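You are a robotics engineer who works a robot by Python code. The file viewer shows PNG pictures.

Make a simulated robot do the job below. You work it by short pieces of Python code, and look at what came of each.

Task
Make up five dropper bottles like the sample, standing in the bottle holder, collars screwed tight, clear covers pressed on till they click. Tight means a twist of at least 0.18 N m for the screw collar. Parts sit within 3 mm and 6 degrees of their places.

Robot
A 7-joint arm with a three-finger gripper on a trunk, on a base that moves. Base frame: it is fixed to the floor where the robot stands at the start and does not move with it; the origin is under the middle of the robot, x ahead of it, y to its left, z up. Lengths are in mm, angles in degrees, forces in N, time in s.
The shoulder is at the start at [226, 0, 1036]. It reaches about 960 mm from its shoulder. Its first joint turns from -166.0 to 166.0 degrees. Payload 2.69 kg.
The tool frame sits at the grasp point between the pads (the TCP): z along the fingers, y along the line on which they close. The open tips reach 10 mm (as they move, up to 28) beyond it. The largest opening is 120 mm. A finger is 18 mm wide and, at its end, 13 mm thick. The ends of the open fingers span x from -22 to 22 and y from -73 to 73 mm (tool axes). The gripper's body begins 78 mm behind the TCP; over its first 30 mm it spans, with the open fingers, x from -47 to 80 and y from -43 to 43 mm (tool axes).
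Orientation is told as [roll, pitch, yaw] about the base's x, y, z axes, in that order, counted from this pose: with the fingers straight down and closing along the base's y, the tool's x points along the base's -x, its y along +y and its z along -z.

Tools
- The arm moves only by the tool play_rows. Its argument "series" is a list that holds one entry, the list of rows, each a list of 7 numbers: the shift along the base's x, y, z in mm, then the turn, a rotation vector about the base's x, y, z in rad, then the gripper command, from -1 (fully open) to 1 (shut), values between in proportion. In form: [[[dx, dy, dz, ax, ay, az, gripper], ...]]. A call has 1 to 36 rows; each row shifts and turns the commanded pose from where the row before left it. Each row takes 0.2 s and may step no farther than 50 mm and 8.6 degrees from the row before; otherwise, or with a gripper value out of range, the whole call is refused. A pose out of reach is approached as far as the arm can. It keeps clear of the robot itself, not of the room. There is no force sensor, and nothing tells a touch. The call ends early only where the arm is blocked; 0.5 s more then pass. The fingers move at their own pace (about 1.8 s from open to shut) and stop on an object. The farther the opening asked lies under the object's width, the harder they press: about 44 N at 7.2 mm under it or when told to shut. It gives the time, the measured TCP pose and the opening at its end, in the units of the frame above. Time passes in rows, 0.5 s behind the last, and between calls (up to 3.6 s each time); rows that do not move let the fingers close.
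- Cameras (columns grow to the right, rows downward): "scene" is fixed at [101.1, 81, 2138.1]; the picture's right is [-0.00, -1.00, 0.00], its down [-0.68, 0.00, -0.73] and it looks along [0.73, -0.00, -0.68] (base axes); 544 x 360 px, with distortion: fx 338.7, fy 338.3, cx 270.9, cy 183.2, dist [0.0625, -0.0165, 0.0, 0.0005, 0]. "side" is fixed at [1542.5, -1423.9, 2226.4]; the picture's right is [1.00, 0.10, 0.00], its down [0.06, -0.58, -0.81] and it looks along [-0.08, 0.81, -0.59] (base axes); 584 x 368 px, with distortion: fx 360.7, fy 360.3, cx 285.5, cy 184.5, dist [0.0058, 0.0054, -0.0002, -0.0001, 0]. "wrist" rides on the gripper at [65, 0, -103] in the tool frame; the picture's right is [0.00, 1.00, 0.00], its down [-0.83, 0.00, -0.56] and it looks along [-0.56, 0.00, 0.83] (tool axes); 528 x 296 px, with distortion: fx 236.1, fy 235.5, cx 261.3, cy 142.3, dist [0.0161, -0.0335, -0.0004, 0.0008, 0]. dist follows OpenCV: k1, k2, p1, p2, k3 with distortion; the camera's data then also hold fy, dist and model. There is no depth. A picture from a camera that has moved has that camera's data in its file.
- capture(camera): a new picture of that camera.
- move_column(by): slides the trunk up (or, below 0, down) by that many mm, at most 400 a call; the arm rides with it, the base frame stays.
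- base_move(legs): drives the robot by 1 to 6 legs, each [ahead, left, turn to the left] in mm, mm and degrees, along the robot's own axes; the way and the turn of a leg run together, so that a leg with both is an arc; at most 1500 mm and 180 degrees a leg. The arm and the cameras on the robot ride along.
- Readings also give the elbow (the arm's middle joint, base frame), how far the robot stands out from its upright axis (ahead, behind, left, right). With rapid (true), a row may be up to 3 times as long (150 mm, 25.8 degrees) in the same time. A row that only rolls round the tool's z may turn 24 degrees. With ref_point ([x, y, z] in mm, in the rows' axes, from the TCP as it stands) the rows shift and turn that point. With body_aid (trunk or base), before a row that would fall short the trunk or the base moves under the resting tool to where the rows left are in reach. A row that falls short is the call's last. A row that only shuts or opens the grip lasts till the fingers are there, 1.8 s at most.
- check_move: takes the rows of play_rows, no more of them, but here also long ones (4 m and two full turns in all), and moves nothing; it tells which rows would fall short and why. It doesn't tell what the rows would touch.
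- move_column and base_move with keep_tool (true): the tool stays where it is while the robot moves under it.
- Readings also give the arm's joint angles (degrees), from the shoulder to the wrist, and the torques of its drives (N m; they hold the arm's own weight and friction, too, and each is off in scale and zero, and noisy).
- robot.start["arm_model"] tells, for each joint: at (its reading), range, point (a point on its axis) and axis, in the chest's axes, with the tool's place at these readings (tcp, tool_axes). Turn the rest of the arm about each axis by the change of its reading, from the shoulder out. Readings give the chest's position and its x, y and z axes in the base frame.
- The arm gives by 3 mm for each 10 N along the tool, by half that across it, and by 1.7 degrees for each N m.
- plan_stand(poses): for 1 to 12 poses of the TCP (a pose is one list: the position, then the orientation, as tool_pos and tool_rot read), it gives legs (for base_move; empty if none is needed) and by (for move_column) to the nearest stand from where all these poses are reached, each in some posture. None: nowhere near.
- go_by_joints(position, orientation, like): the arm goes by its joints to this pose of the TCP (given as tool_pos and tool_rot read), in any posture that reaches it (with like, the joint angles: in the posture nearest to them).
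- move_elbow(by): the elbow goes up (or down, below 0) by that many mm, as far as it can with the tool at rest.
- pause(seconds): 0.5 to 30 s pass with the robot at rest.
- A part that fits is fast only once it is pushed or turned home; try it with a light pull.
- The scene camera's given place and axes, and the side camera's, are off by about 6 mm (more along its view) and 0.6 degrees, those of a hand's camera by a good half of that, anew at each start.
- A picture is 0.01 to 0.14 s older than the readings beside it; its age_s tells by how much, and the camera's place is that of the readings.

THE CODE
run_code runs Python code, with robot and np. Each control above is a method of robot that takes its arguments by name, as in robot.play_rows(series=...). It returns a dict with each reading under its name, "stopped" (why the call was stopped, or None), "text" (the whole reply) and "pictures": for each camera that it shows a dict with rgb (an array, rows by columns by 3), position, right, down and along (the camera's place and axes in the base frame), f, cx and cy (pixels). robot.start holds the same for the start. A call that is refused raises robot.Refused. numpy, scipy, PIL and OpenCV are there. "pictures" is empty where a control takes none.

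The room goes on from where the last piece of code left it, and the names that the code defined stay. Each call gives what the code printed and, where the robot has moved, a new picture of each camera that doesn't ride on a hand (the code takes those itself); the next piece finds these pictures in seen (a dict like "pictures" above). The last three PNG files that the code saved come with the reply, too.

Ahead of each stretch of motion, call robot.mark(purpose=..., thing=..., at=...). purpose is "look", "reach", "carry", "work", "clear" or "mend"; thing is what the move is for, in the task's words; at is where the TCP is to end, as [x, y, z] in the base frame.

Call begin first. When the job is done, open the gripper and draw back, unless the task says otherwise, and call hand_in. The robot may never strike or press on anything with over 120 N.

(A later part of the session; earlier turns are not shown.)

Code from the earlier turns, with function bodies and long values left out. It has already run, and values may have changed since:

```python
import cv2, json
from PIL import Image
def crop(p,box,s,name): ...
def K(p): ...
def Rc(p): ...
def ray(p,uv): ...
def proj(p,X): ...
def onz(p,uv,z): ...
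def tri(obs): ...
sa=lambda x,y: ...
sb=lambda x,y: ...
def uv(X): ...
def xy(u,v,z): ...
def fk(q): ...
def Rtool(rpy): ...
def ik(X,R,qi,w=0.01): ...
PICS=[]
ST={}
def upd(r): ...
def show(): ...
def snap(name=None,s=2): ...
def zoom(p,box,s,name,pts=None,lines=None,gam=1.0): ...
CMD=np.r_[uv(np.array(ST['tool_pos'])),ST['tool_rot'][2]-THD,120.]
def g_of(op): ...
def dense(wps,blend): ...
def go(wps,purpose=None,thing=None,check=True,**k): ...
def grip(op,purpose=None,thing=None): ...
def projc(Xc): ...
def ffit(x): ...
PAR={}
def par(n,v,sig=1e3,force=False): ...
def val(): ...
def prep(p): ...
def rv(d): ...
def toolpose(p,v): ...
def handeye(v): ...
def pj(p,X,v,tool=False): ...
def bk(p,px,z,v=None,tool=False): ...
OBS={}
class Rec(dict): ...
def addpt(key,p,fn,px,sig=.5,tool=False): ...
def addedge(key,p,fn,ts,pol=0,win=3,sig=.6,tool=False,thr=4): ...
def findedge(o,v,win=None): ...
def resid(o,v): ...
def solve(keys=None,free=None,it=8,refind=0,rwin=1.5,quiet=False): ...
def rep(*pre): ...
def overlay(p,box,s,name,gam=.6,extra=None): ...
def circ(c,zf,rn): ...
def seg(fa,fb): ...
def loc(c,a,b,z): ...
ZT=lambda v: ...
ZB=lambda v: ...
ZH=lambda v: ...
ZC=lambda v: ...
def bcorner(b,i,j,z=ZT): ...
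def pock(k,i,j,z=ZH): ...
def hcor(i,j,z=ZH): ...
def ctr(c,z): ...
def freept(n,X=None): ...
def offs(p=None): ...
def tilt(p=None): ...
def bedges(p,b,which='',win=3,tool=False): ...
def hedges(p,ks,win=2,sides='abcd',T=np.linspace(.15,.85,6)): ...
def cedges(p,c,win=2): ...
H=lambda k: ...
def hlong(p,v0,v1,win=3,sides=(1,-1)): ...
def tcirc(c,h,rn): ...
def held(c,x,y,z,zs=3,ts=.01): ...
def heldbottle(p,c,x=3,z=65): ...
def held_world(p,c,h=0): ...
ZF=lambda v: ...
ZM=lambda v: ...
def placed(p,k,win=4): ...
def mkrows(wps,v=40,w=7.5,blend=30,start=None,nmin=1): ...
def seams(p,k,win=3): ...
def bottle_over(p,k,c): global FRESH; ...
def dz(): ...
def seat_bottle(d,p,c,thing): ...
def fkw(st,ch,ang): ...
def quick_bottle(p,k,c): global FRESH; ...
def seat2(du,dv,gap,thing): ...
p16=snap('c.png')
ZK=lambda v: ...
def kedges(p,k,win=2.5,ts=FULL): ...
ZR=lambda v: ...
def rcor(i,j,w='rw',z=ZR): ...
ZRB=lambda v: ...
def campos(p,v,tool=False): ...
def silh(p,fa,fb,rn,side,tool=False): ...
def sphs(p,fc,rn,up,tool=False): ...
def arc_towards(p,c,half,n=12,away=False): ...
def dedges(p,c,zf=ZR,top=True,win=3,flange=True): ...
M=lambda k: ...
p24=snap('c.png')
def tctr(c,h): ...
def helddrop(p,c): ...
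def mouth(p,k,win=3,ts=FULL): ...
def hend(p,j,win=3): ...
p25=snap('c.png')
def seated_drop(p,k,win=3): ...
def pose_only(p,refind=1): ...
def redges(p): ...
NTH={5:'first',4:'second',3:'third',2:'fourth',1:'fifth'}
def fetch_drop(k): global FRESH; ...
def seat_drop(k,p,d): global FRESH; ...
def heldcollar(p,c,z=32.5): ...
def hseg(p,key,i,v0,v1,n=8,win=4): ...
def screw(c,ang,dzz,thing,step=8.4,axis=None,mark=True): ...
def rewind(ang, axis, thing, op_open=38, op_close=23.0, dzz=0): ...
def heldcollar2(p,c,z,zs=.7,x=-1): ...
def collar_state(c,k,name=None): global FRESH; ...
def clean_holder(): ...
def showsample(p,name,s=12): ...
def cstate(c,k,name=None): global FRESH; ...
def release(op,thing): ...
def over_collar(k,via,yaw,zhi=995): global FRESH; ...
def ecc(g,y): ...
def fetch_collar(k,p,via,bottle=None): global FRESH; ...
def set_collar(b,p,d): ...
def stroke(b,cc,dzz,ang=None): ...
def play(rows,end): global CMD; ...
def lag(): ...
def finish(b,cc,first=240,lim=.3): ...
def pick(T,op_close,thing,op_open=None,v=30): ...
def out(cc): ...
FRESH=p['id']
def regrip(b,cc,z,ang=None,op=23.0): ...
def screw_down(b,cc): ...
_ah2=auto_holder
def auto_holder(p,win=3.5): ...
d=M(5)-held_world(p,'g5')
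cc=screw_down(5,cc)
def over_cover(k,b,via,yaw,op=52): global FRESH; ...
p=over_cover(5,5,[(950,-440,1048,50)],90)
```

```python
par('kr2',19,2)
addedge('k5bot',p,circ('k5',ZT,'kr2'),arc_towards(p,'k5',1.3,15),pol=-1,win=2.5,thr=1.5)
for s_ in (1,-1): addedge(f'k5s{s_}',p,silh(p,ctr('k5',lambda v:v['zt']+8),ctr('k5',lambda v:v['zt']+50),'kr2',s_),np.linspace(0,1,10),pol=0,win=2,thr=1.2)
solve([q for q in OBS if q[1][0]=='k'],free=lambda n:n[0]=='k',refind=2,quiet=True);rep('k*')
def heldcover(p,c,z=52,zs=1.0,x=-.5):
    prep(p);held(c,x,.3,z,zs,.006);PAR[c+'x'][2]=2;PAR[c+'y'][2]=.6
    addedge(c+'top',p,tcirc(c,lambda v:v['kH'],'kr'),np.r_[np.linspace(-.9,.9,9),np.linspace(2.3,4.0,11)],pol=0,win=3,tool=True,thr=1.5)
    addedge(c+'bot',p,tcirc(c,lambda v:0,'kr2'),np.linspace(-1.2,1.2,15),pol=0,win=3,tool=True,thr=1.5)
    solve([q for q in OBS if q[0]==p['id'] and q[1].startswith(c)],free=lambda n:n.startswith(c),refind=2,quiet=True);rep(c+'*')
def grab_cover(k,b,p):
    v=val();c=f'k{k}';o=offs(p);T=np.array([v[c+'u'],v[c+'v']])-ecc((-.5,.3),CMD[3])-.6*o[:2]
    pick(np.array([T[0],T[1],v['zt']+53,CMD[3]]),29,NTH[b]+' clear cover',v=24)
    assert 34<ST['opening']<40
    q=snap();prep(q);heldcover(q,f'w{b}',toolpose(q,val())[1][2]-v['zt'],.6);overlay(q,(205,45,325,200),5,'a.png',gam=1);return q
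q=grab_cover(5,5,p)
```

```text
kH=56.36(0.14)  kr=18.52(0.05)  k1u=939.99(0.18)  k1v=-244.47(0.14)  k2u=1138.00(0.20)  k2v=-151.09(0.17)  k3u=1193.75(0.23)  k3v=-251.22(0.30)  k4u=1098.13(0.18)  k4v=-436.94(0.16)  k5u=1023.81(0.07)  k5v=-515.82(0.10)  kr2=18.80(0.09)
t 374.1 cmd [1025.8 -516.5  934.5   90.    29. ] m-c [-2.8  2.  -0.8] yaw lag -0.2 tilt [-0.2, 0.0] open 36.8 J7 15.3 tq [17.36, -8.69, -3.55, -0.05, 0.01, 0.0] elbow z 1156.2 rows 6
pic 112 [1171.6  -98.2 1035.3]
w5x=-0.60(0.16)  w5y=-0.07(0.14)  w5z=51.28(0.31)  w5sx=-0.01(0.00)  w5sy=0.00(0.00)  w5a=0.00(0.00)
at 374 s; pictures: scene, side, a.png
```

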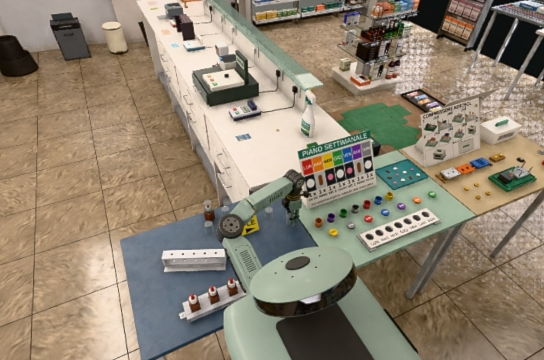

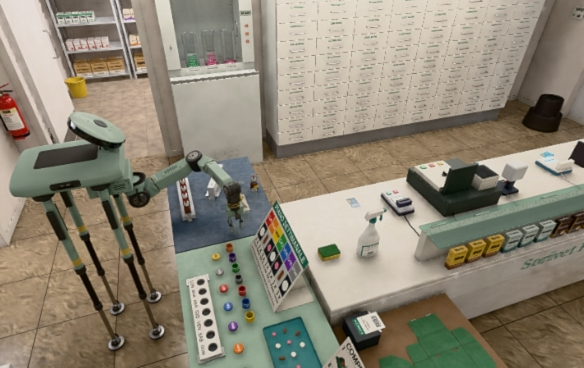

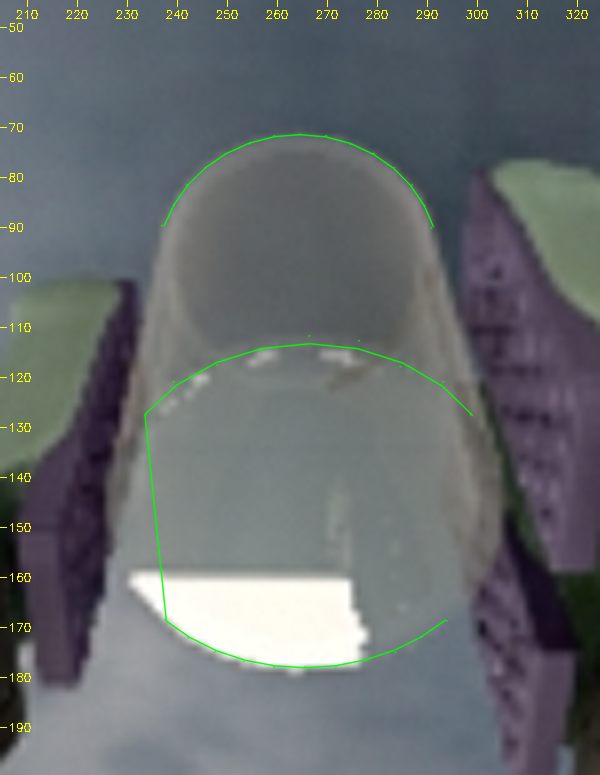

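```python
par('fH',85.5,2)
ZFc=lambda v:ZF(v)+v['fH']
for k in range(1,6): par(f'a{k}u',M(k)[0],1.5);par(f'a{k}v',M(k)[1],1.5)
def fin_edges(p,k,win=3,far=True):
    c=f'a{k}'
    addedge(c+'bot',p,circ(c,lambda v:ZFc(v)-v['cH'],'cro'),arc_towards(p,c,1.0,11),pol=-1,win=win)
    addedge(c+'ri',p,circ(c,ZFc,'cri'),arc_towards(p,c,1.3,9),pol=1,win=win)
    if far: addedge(c+'ro',p,circ(c,ZFc,'cro'),arc_towards(p,c,0,1)+np.r_[np.linspace(1.7,2.4,6),-np.linspace(1.7,2.4,6)],pol=0,win=win)
VIEWS=[(61,1),(74,2),(88,3),(88,2),(99,4),(99,3),(110,5),(110,4)]
for i in (61,74,88,99,110):
    p_=PICS[i];prep(p_);auto_holder(p_);pose_only(p_,2)
for i,k in VIEWS: fin_edges(PICS[i],k)
ids=(61,74,88,99,110);ks=[q for q in OBS if q[0] in ids]
solve(ks,free=lambda n:n[0]=='a' or n=='fH' or any(n.startswith(f'p{i}') and not n[len(str(i))+1].isdigit() for i in ids),refind=2);rep('a*','fH')
A=lambda k:np.array([PAR[f'a{k}u'][0],PAR[f'a{k}v'][0],ZF(val())])
for k in range(1,6): print(k,A(k)[:2]-H(k)[:2],A(k)[:2]-M(k)[:2])
overlay(PICS[110],(180,0,480,200),4,'a.png',gam=.9)
```

```text
bad {}
fH=84.60(0.27)  a1u=798.55(0.22)  a1v=14.05(0.28)  a2u=798.04(0.15)  a2v=-60.59(0.24)  a3u=797.49(0.13)  a3v=-135.94(0.22)  a4u=796.79(0.13)  a4v=-211.02(0.21)  a5u=796.20(0.16)  a5v=-286.49(0.25)
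1 [ 0.  -0.3] [ 0.6 -0.2]
2 [0.  0.2] [-0.6 -0.3]
3 [ 0.  -0.1] [-0.5  0.3]
4 [-0.1 -0.1] [ 0.7 -0.7]
5 [-0.2 -0.5] [-0.1 -0.3]
at 374 s; pictures: a.png
```

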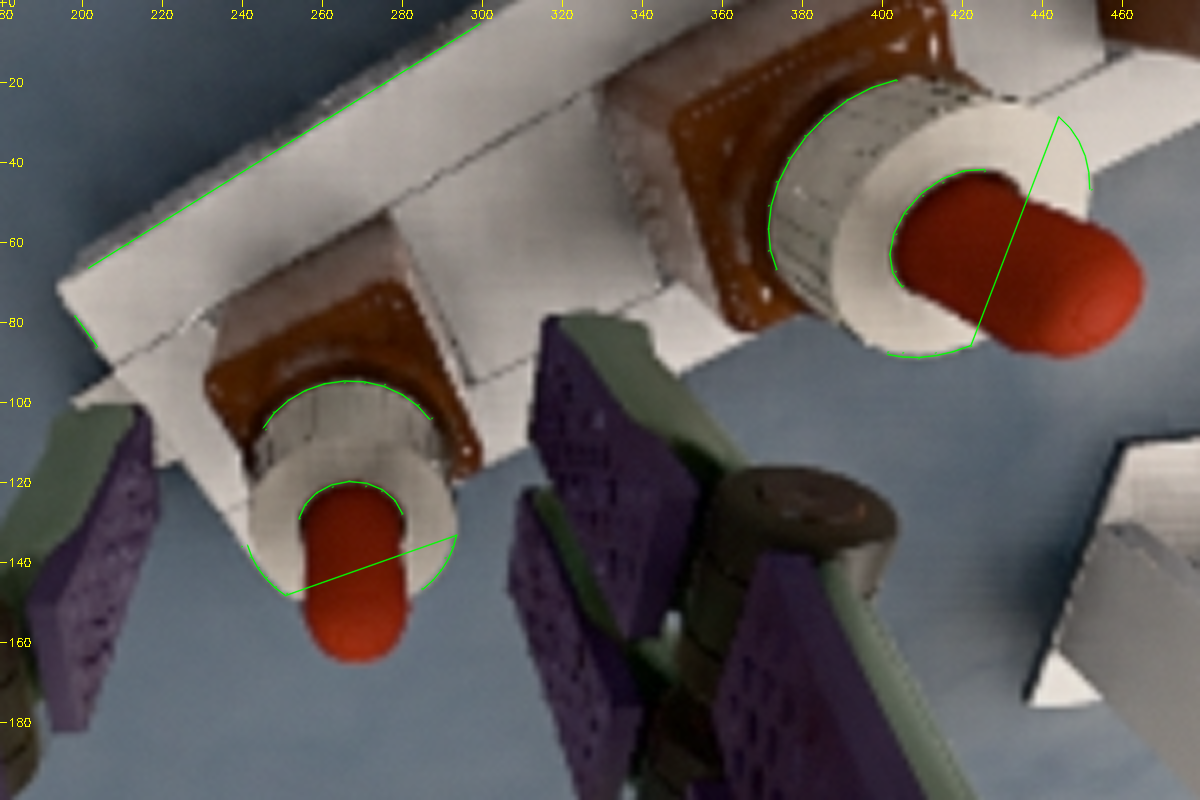

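```python
def bring_cover(b,via,yaw=89.6):
    global FRESH
    v=val();w=f'w{b}';T=A(b)[:2]-ecc((v[w+'x'],v[w+'y']),yaw);z0=A(b)[2]+v[w+'z']
    go([(CMD[0],CMD[1],1012,CMD[3])]+via+[(T[0],T[1],z0+140,yaw),(T[0],T[1],z0+121,yaw)],'carry',NTH[b]+' clear cover',blend=[25]+[45]*len(via)+[14],v=42,w=8.4)
    q=snap('c.png');prep(q);FRESH=q['id'];auto_holder(q);pose_only(q,2)
    d=A(b)-held_world(q,w);print('need',d,'offs',offs(q),'tilt',tilt(q));show_cover(q,b,'b.png');return q,d
def show_cover(q,b,name):
    v=val();t=np.linspace(0,6.3,40);w=f'w{b}'
    ex=[pj(q,tcirc(w,lambda v:0,'kr2')(v,t),v,True),pj(q,circ(f'a{b}',ZFc,'cro')(v,t),v),pj(q,circ(f'a{b}',lambda v:ZF(v)+55,'brs')(v,t),v)]
    box=(205,15,325,200);zoom(q,box,4,'_1.png',gam=.8);overlay(q,box,4,'_2.png',gam=.8,extra=ex)
    Image.fromarray(np.hstack([np.array(Image.open('_1.png')),np.array(Image.open('_2.png'))])).save(name)
    import os;os.remove('_1.png');os.remove('_2.png')
p,d=bring_cover(5,[(930,-420,1072,90)])
```

```text
t 377.0 cmd [ 796.1 -287.1 1059.6   89.6   29. ] m-c [-1.2  0.6 -1.9] yaw lag -0.2 tilt [0.1, -0.4] open 36.8 J7 4.5 tq [9.14, -5.49, -6.71, -0.23, 0.04, -0.01] elbow z 1184.7 rows 12
pic 113 [ 869.1   14.6 1160.9]
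need [   1.7   -0.9 -119.9] offs [-1.5  0.6 -1.1 -0.2] tilt [-0.2  0.3]
at 377 s; pictures: scene, side, c.png, b.png
```

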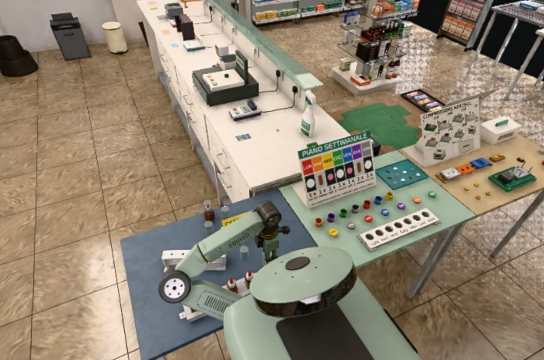

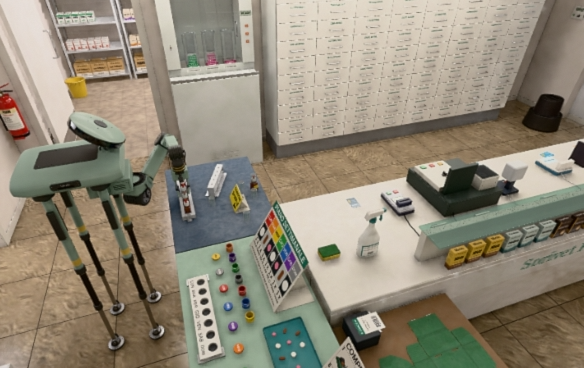

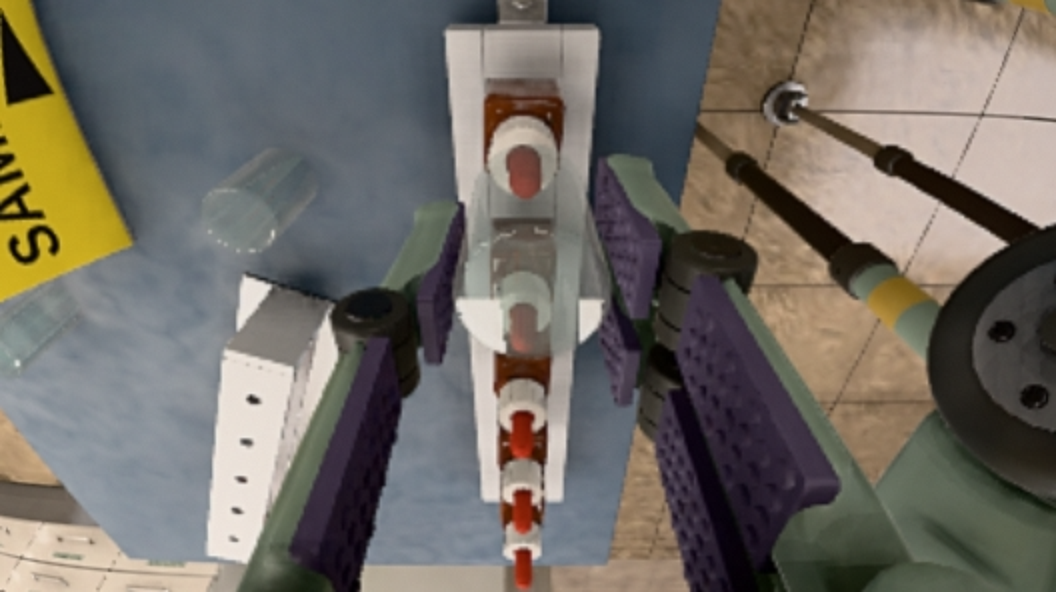

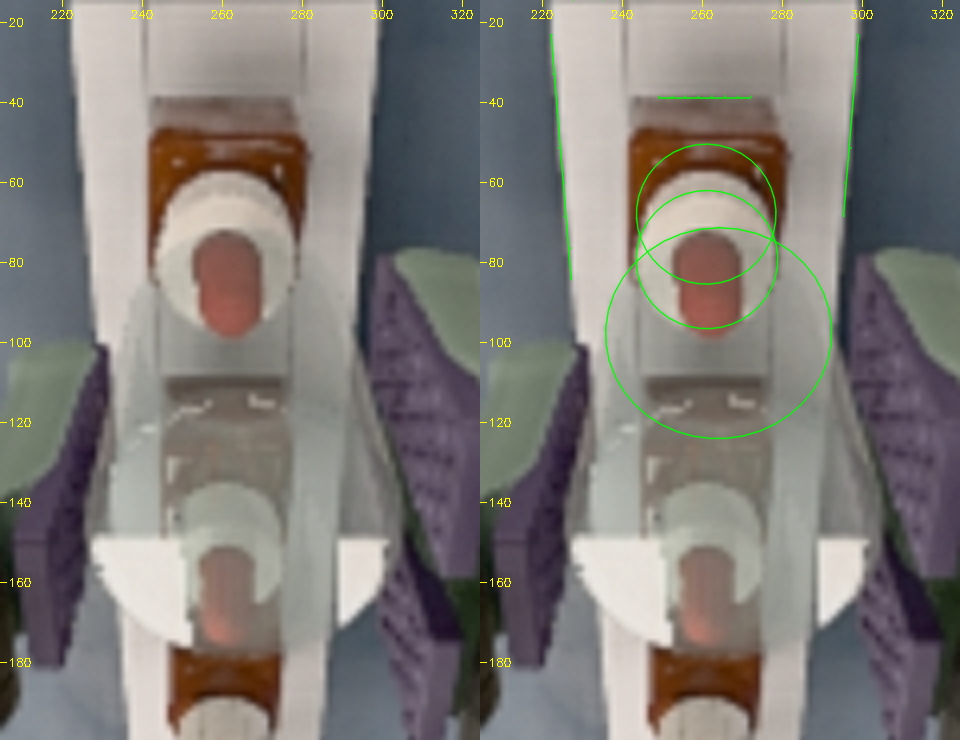

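```python
def cover_state(b,name='b.png'):
    global FRESH
    q=snap();prep(q);FRESH=q['id'];auto_holder(q);pose_only(q,2);w=f'w{b}'
    e=A(b)-held_world(q,w);print('  need',e[:2],'rim above base',round(-e[2],1),'offs',offs(q))
    if name: show_cover(q,b,name)
    return q,e
def lower_cover(b,p,d):
    o=offs(p);du,dv=d[:2]+.4*o[:2];z0=A(b)[2]+PAR[f'w{b}z'][0]
    go([(CMD[0]+du,CMD[1]+dv,CMD[2]-8),(CMD[0]+du,CMD[1]+dv,z0+71.5)],'carry',NTH[b]+' clear cover',blend=4,v=12)
    return cover_state(b)
p,e=lower_cover(5,p,d)
```

```text
t 378.4 cmd [ 797.2 -287.7 1010.1   89.6   29. ] m-c [-2.2  0.8 -1.9] yaw lag -0.1 tilt [0.1, -0.4] open 36.8 J7 3.4 tq [9.12, -5.58, -6.47, -0.07, -0.04, 0.03] elbow z 1158.6 rows 6
pic 114 [ 868.7   14.6 1110.6]
  need [ 1.6 -0.8] rim above base 70.1 offs [-2.5  1.2 -1.4 -0.3]
at 378 s; pictures: scene, side, b.png
```

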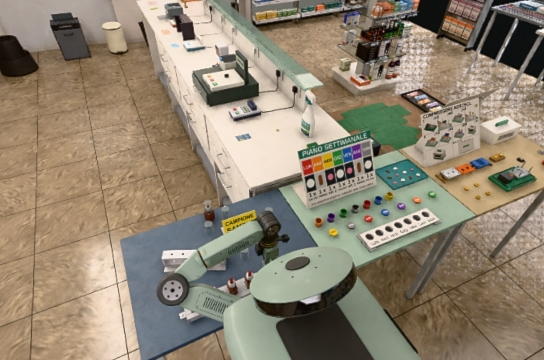

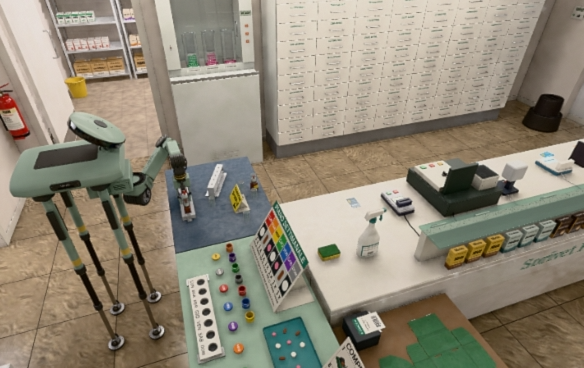

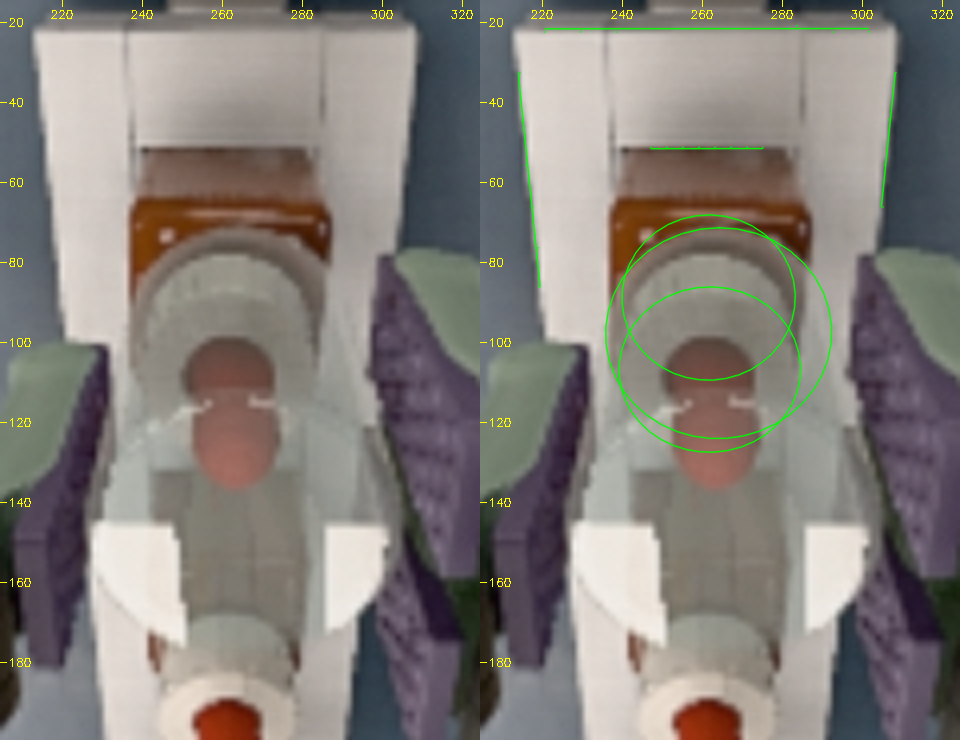

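```python
def set_cover(b,p,e,rim=61):
    o=offs(p);du,dv=e[:2]+.1*o[:2];z0=A(b)[2]+PAR[f'w{b}z'][0]-.6*o[2]
    go([(CMD[0]+du,CMD[1]+dv,CMD[2]-1.5),(CMD[0]+du,CMD[1]+dv,z0+rim)],'carry',NTH[b]+' clear cover',blend=.7,v=4.5)
    return cover_state(b)
p,e=set_cover(5,p,e)
```

```text
t 379.6 cmd [ 798.6 -288.4 1000.4   89.6   29. ] m-c [-0.2  0.8 -1.6] yaw lag -0.2 tilt [0.1, -0.4] open 36.8 J7 3.3 tq [8.68, -5.71, -5.59, 0.02, -0.12, 0.07] elbow z 1153.8 rows 4
pic 115 [ 872.5   13.5 1100.3]
  need [-1.1  1.5] rim above base 60.4 offs [-1.1 -0.4 -1.5 -0.2]
at 380 s; pictures: scene, side, b.png
```

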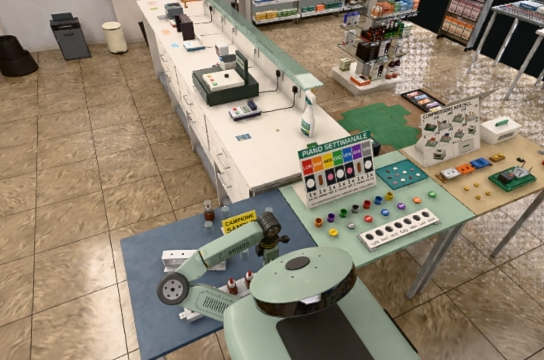

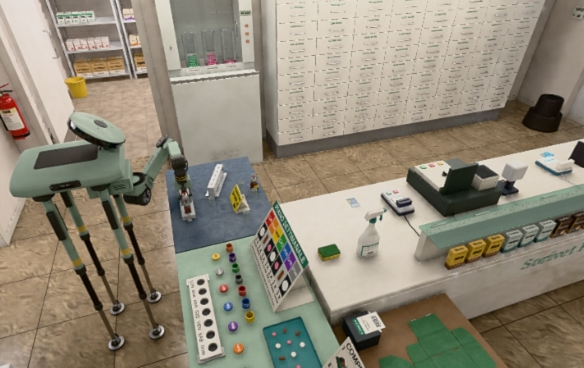

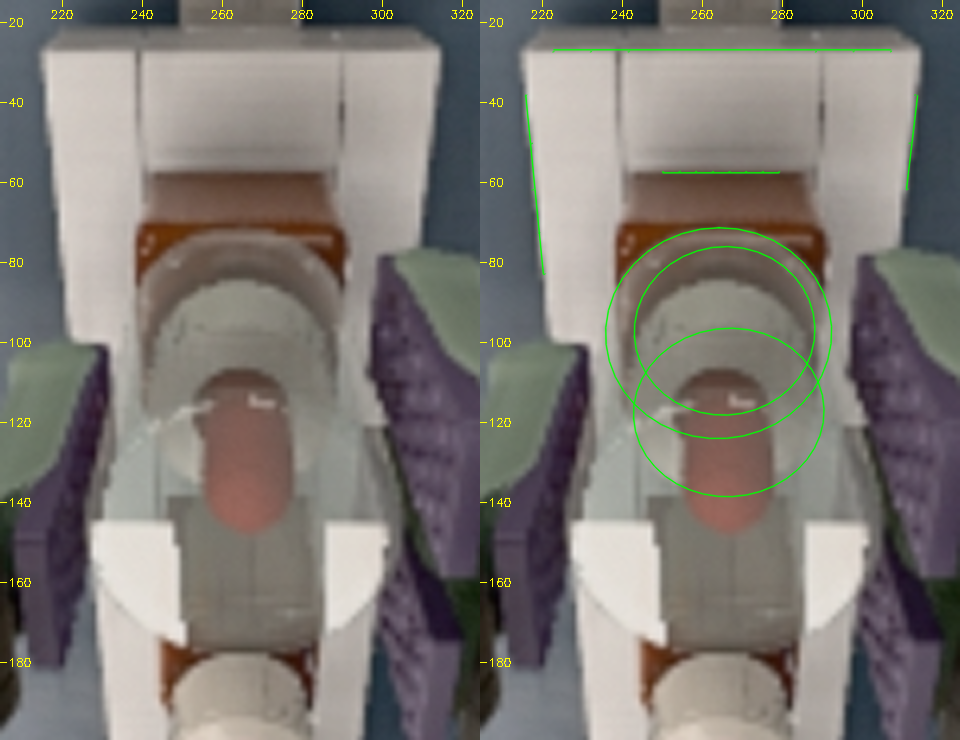

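```python
r=go([(CMD[0]-.8,CMD[1]+1.0,CMD[2]-7)],'work','first clear cover',v=4)
p,e=cover_state(5)
heldcover(p,'w5b',PAR['w5z'][0],3)
```

```text
t 380.8 cmd [ 797.8 -287.4  993.4   89.6   29. ] m-c [-1.5 -0.1  2.6] yaw lag -0.1 tilt [0.0, -0.2] open 36.8 J7 3.3 tq [8.93, -2.33, -2.88, -0.25, 0.06, 0.01] elbow z 1153.7 rows 4
pic 116 [ 870.4   14.4 1098.7]
  need [-0.2  0.4] rim above base 57.7 offs [-1.5 -0.2  2.9 -0.1]
w5bx=0.09(0.17)  w5by=0.03(0.15)  w5bz=49.25(0.37)  w5bsx=0.01(0.00)  w5bsy=0.01(0.00)  w5ba=0.00(0.00)
at 381 s; pictures: scene, side, b.png
```

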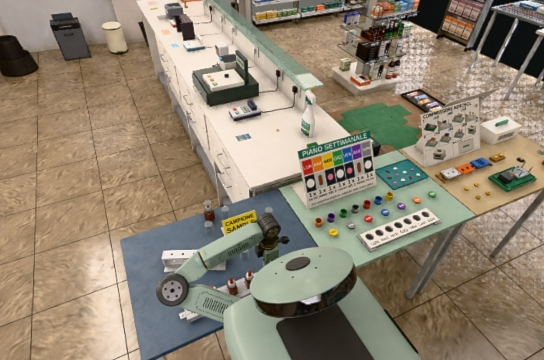

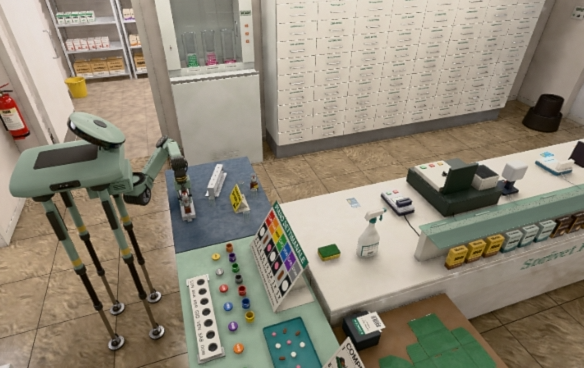

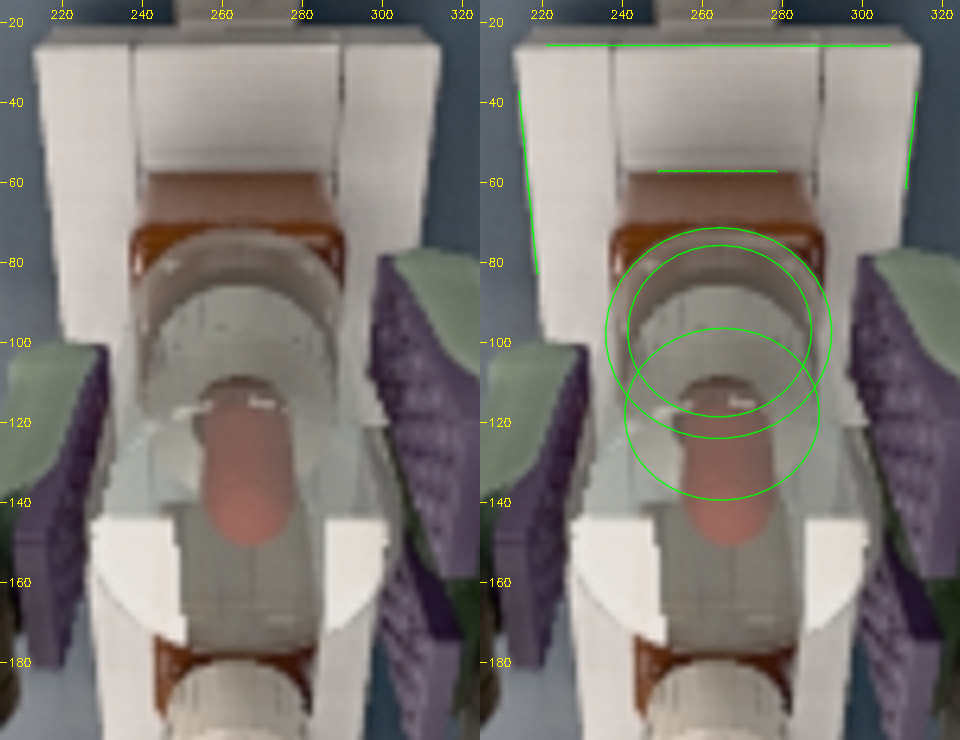

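```python
r=go([(CMD[0],CMD[1],CMD[2]-6.5)],v=4)
p,e=cover_state(5)
W=np.hstack([cv2.resize(PICS[i]['rgb'][45:190,220:310],None,fx=4,fy=4,interpolation=cv2.INTER_CUBIC) for i in (115,116,117)]);Image.fromarray(W).save('a.png')
```

```text
t 381.7 cmd [ 797.8 -287.4  986.9   89.6   29. ] m-c [-1.8  0.   9.1] yaw lag 0.0 tilt [-0.2, 0.0] open 36.8 J7 3.2 tq [7.1, 1.2, 0.3, -0.12, 0.3, -0.01] elbow z 1155.2 rows 4
pic 117 [ 870.    14.6 1098.8]
  need [-0.   0.2] rim above base 57.9 offs [-1.7 -0.   9.6 -0. ]
at 382 s; pictures: scene, side, b.png, a.png
```

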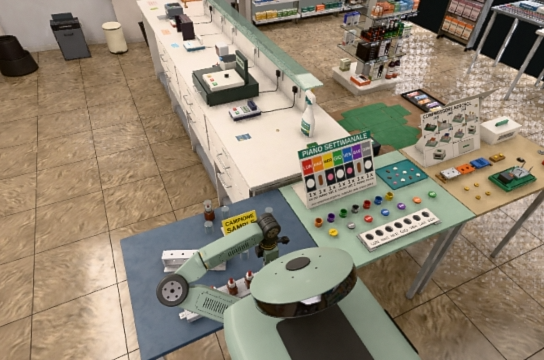

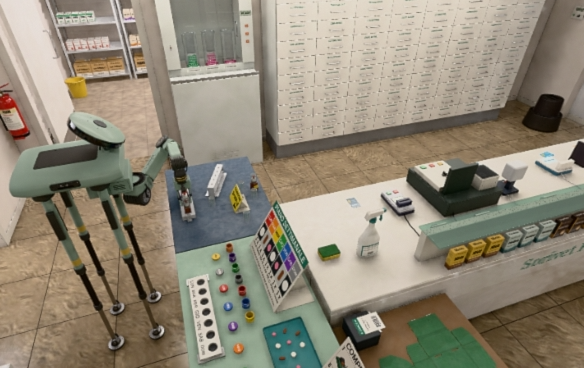

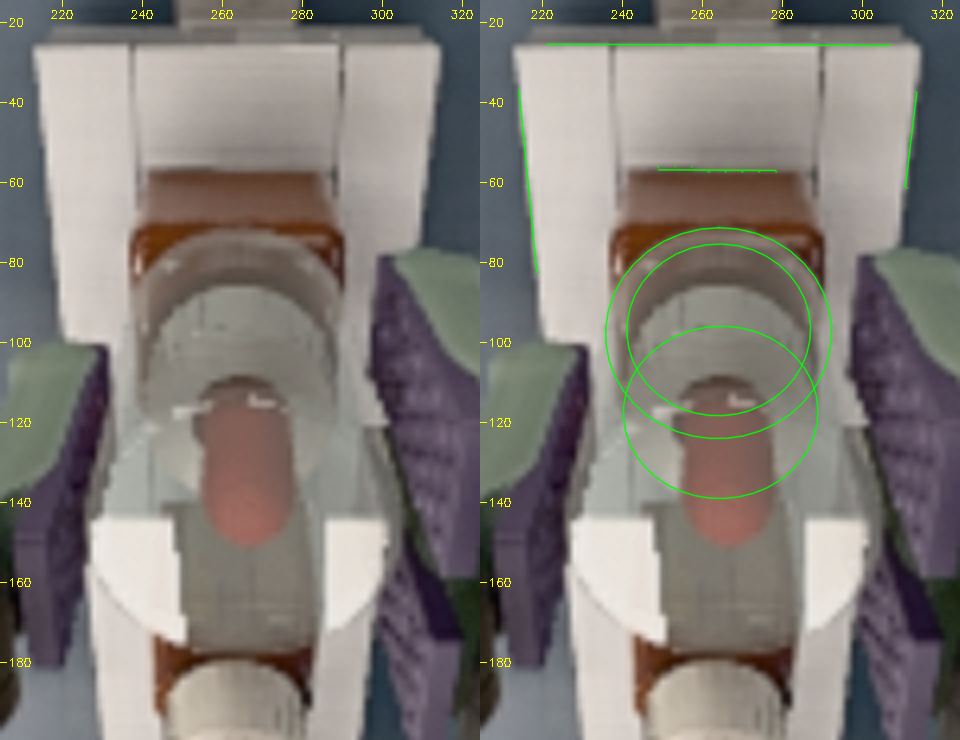

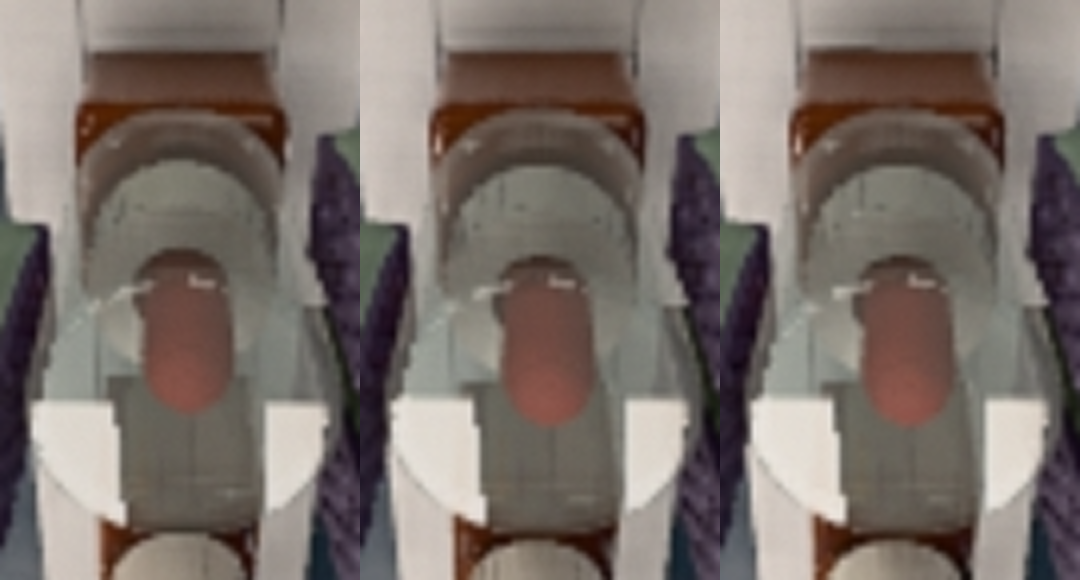

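```python
par('sr',57.5,5)
P62=PICS[62]
addedge('s_bot',P62,circ('s',lambda v:v['zt']+v['sc']-v['cH'],'cro'),arc_towards(P62,'s',1.0,11),pol=-1,win=3)
addedge('s_rim',P62,circ('s',lambda v:v['zt']+v['sr'],'kr2'),arc_towards(P62,'s',1.1,13),pol=0,win=3,thr=2)
for p_ in (p16,p24,p25):
    addedge('s_ktop',p_,circ('s',lambda v:v['zt']+v['sk'],'kr'),arc_towards(p_,'s',1.3,11,away=True),pol=0,win=2,thr=1.2)
ks=[q for q in OBS if q[1].startswith('s_')]
solve(ks,free=lambda n:n in('su','sv','sc','sb','sr','sk'),refind=2);rep('su','sv','sc','sb','sr','sk','kH','fH')
overlay(P62,(380,10,528,150),7,'a.png',gam=.9);overlay(p16,(200,215,260,296),9,'b.png',gam=1)
```

```text
bad {(24, 's_bot'): 1.02, (25, 's_bot'): 0.98}
kH=56.36(0.14)  su=1213.31(0.09)  sv=-177.14(0.10)  sc=86.11(0.09)  sb=110.00(0.26)  sk=115.86(0.19)  fH=84.60(0.27)  sr=57.67(0.19)
at 382 s; pictures: a.png, b.png
```

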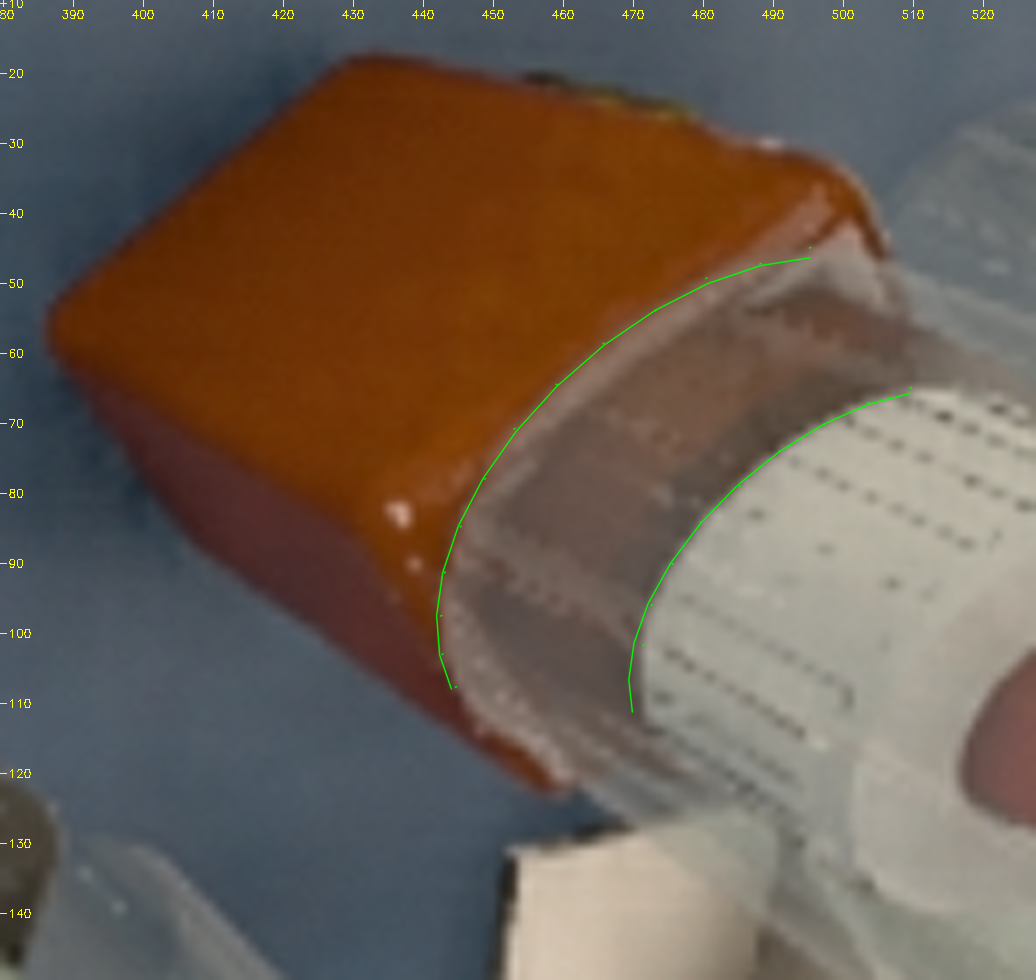

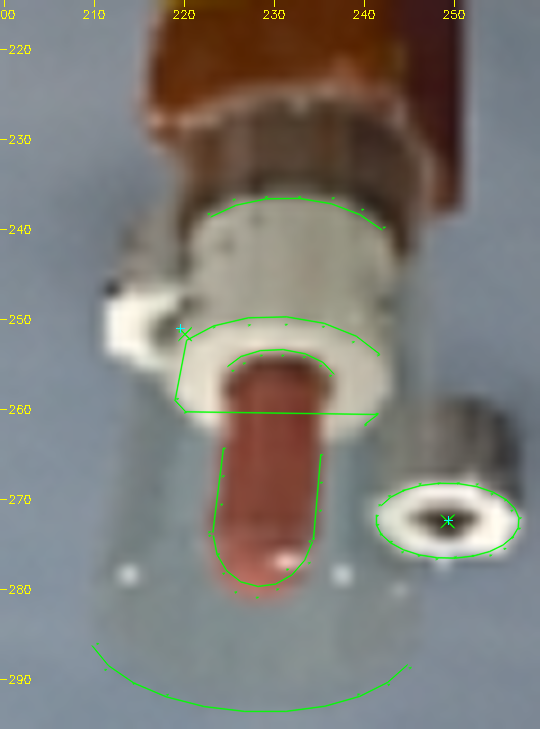

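```python
def collar_in_cover(p,b):
    c=f'z{p["id"]}';w=f'w{b}';v=val();R,t=toolpose(p,v)
    par(c+'h',PAR[c+'h'][0] if c+'h' in PAR else 11.5,5,True);par(c+'x',0,.35,True);par(c+'y',0,.35,True)
    f=lambda h,rn:lambda v,t:np.c_[v[w+'x']+v[c+'x']+v[rn]*np.cos(t),v[w+'y']+v[c+'y']-v[rn]*np.sin(t),np.full(len(t),v[w+'z']-v[c+'h']-h(v))]
    addedge(c+'bot',p,f(lambda v:0,'cro'),np.linspace(-1.1,1.1,13),pol=-1,win=4,tool=True,thr=2)
    addedge(c+'ri',p,f(lambda v:v['cH'],'cri'),np.linspace(-1.2,1.2,9),pol=1,win=4,tool=True,thr=2)
    solve([q for q in OBS if q[0]==p['id'] and q[1].startswith(c)],free=lambda n:n.startswith(c),refind=2,quiet=True);v=val()
    print('  collar bottom above rim',round(v[c+'h'],2),'ecc',round(v[c+'x'],2),round(v[c+'y'],2));return v[c+'h']
for i in (115,116,117): collar_in_cover(PICS[i],5)
r=go([(CMD[0],CMD[1],1004)],'work','first clear cover',v=9)
p,e=cover_state(5);collar_in_cover(p,5)
W=np.hstack([cv2.resize(PICS[i]['rgb'][45:190,220:310],None,fx=5,fy=5,interpolation=cv2.INTER_CUBIC) for i in (117,118)]);Image.fromarray(W).save('a.png')
```

```text
collar bottom above rim 9.38 ecc -0.16 0.06
  collar bottom above rim 11.81 ecc -0.1 0.06
  collar bottom above rim 11.82 ecc -0.11 0.06
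t 382.8 cmd [ 797.8 -287.4 1004.    89.6   29. ] m-c [-0.6  0.9 -1.4] yaw lag -0.1 tilt [0.0, -0.1] open 36.8 J7 3.6 tq [9.74, -5.51, -6.45, -0.16, 0.2, 0.11] elbow z 1155.1 rows 4
pic 118 [ 871.6   15.  1104.9]
  need [-0.7 -1. ] rim above base 64.5 offs [-0.9  1.2 -0.9 -0.2]
  collar bottom above rim 11.93 ecc -0.09 0.05
at 383 s; pictures: scene, side, b.png, a.png
```

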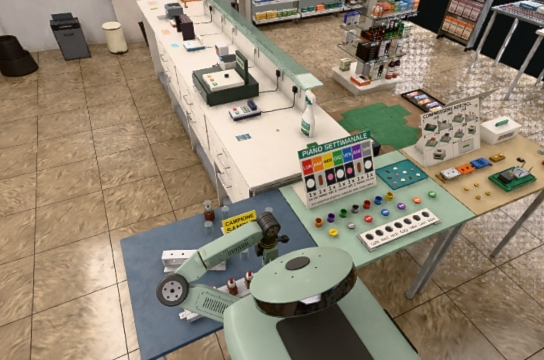

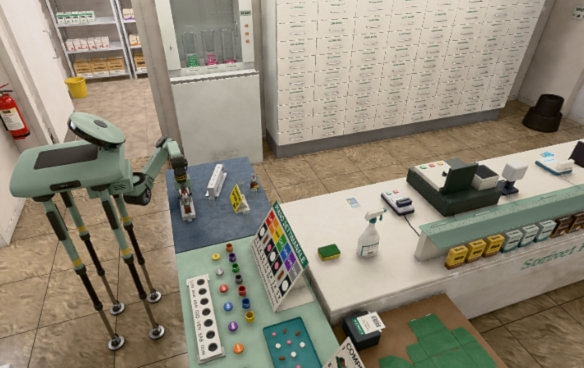

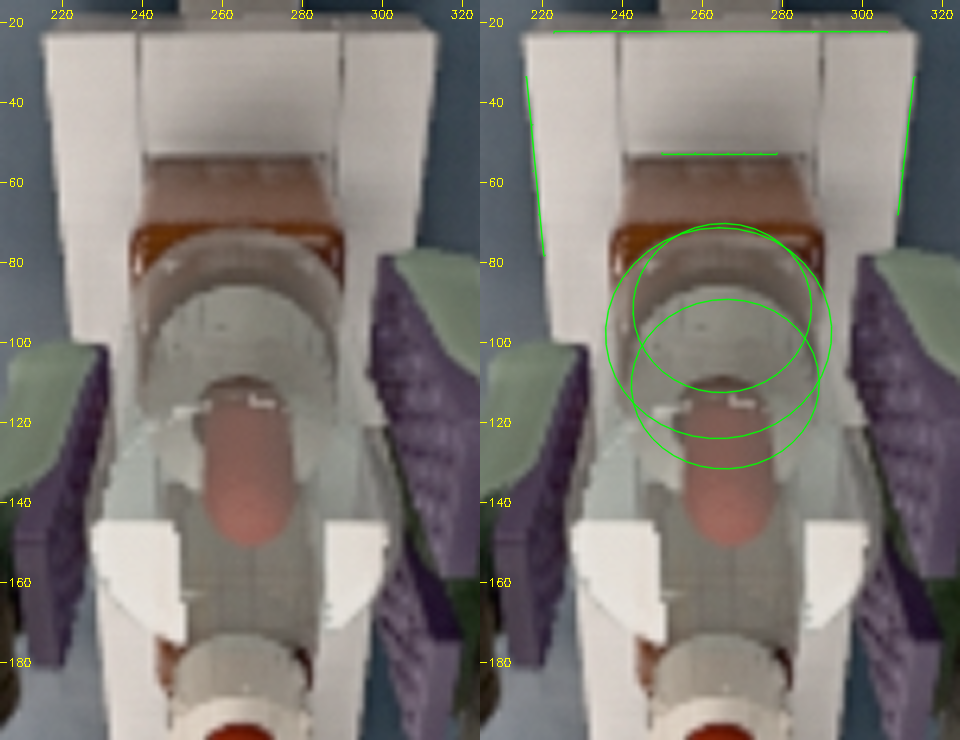

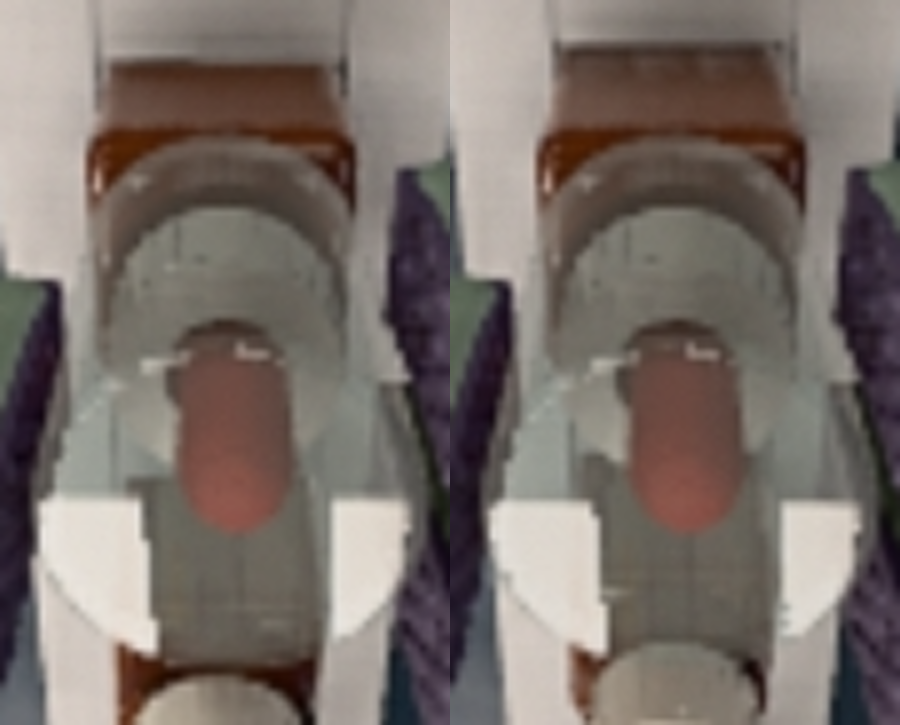

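```python
r=go([(CMD[0]-.4,CMD[1]-.6,996)],v=6)
release(52,'first clear cover')
FIN={5:snap()}
CMD[:3]+=[-1.2,.4,-1.0];ST['cmd']=CMD.copy()
p=over_cover(4,4,[(1020,-405,1050,90)],90)
```

```text
t 383.6 cmd [ 797.4 -288.   996.    89.6   29. ] m-c [ 0.1  1.5 -0.1] yaw lag -0.1 tilt [0.0, -0.1] open 36.8 J7 3.4 tq [8.13, -4.39, -5.22, 0.09, -0.16, 0.04] elbow z 1151.6 rows 3
t 384.4 cmd [ 797.4 -288.   996.    89.6   52. ] m-c [ 0.1  1.6 -2.4] yaw lag -0.1 tilt [-0.1, -0.1] open 51.6 J7 3.3 tq [8.67, -5.94, -5.97, -0.14, -0.05, 0.04] elbow z 1154.5 rows 1
pic 119 [ 870.8   14.8 1096.1]
t 387.2 cmd [1098.1 -436.9  982.    90.    52. ] m-c [-0.7  2.2 -0.5] yaw lag 0.0 tilt [0.0, -0.3] open 51.6 J7 29.9 tq [18.6, -8.4, -3.05, -0.03, -0.04, 0.0] elbow z 1151.2 rows 12
pic 120 [1206.5    6.7 1083.6]
k4u=1098.15(0.15)  k4v=-436.81(0.15)
offs [-0.9  1.3 -0.7  0. ]
at 387 s; pictures: scene, side, c.png, b.png
```

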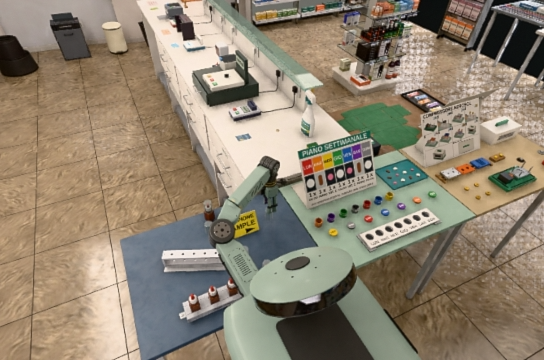

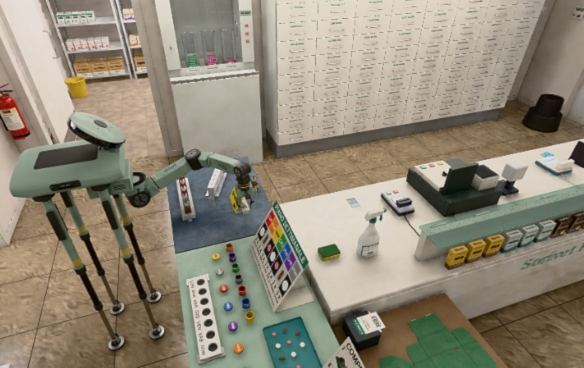

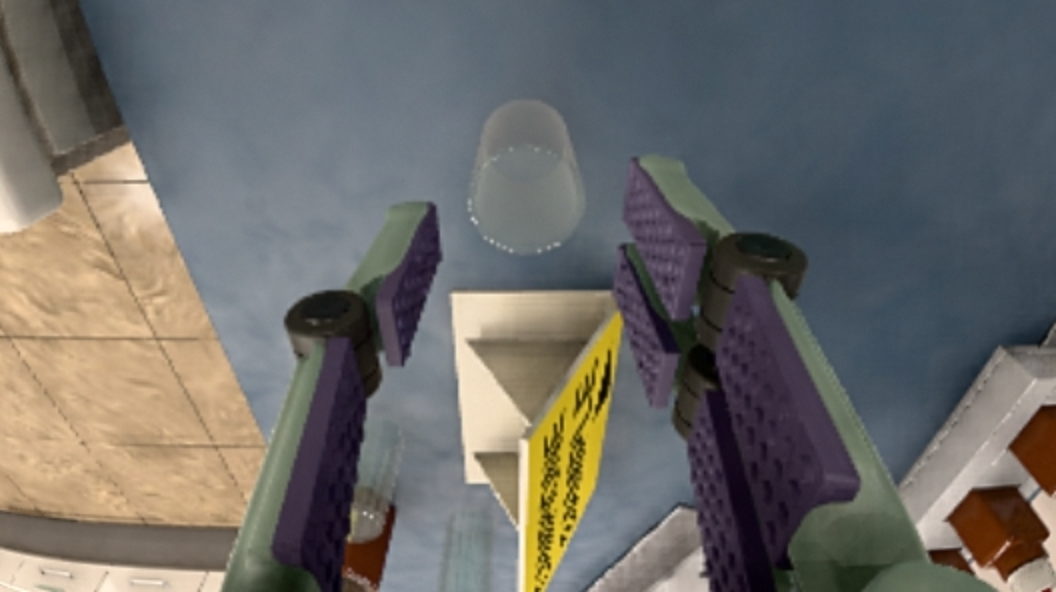

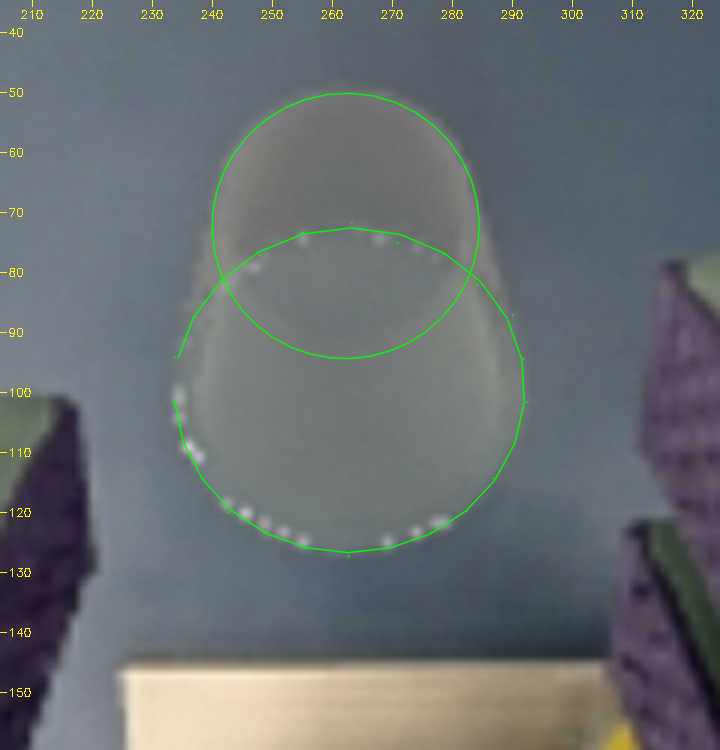

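```python
import inspect
q=grab_cover(4,4,p)
print(CMD, ST['opening'])
```

```text
t 389.5 cmd [1099.  -438.1  934.6   90.    29. ] m-c [-0.2  1.8  0.6] yaw lag 0.0 tilt [-0.1, -0.3] open 36.9 J7 28.5 tq [18.24, -8.7, -3.02, -0.14, 0.0, 0.02] elbow z 1127.1 rows 6
pic 121 [1208.     5.9 1037.4]
w4x=1.26(0.16)  w4y=0.03(0.15)  w4z=54.06(0.32)  w4sx=-0.01(0.00)  w4sy=0.00(0.00)  w4a=0.00(0.00)
[1099.  -438.1  934.6   90.    29. ] 36.9
at 390 s; pictures: scene, side, a.png
```

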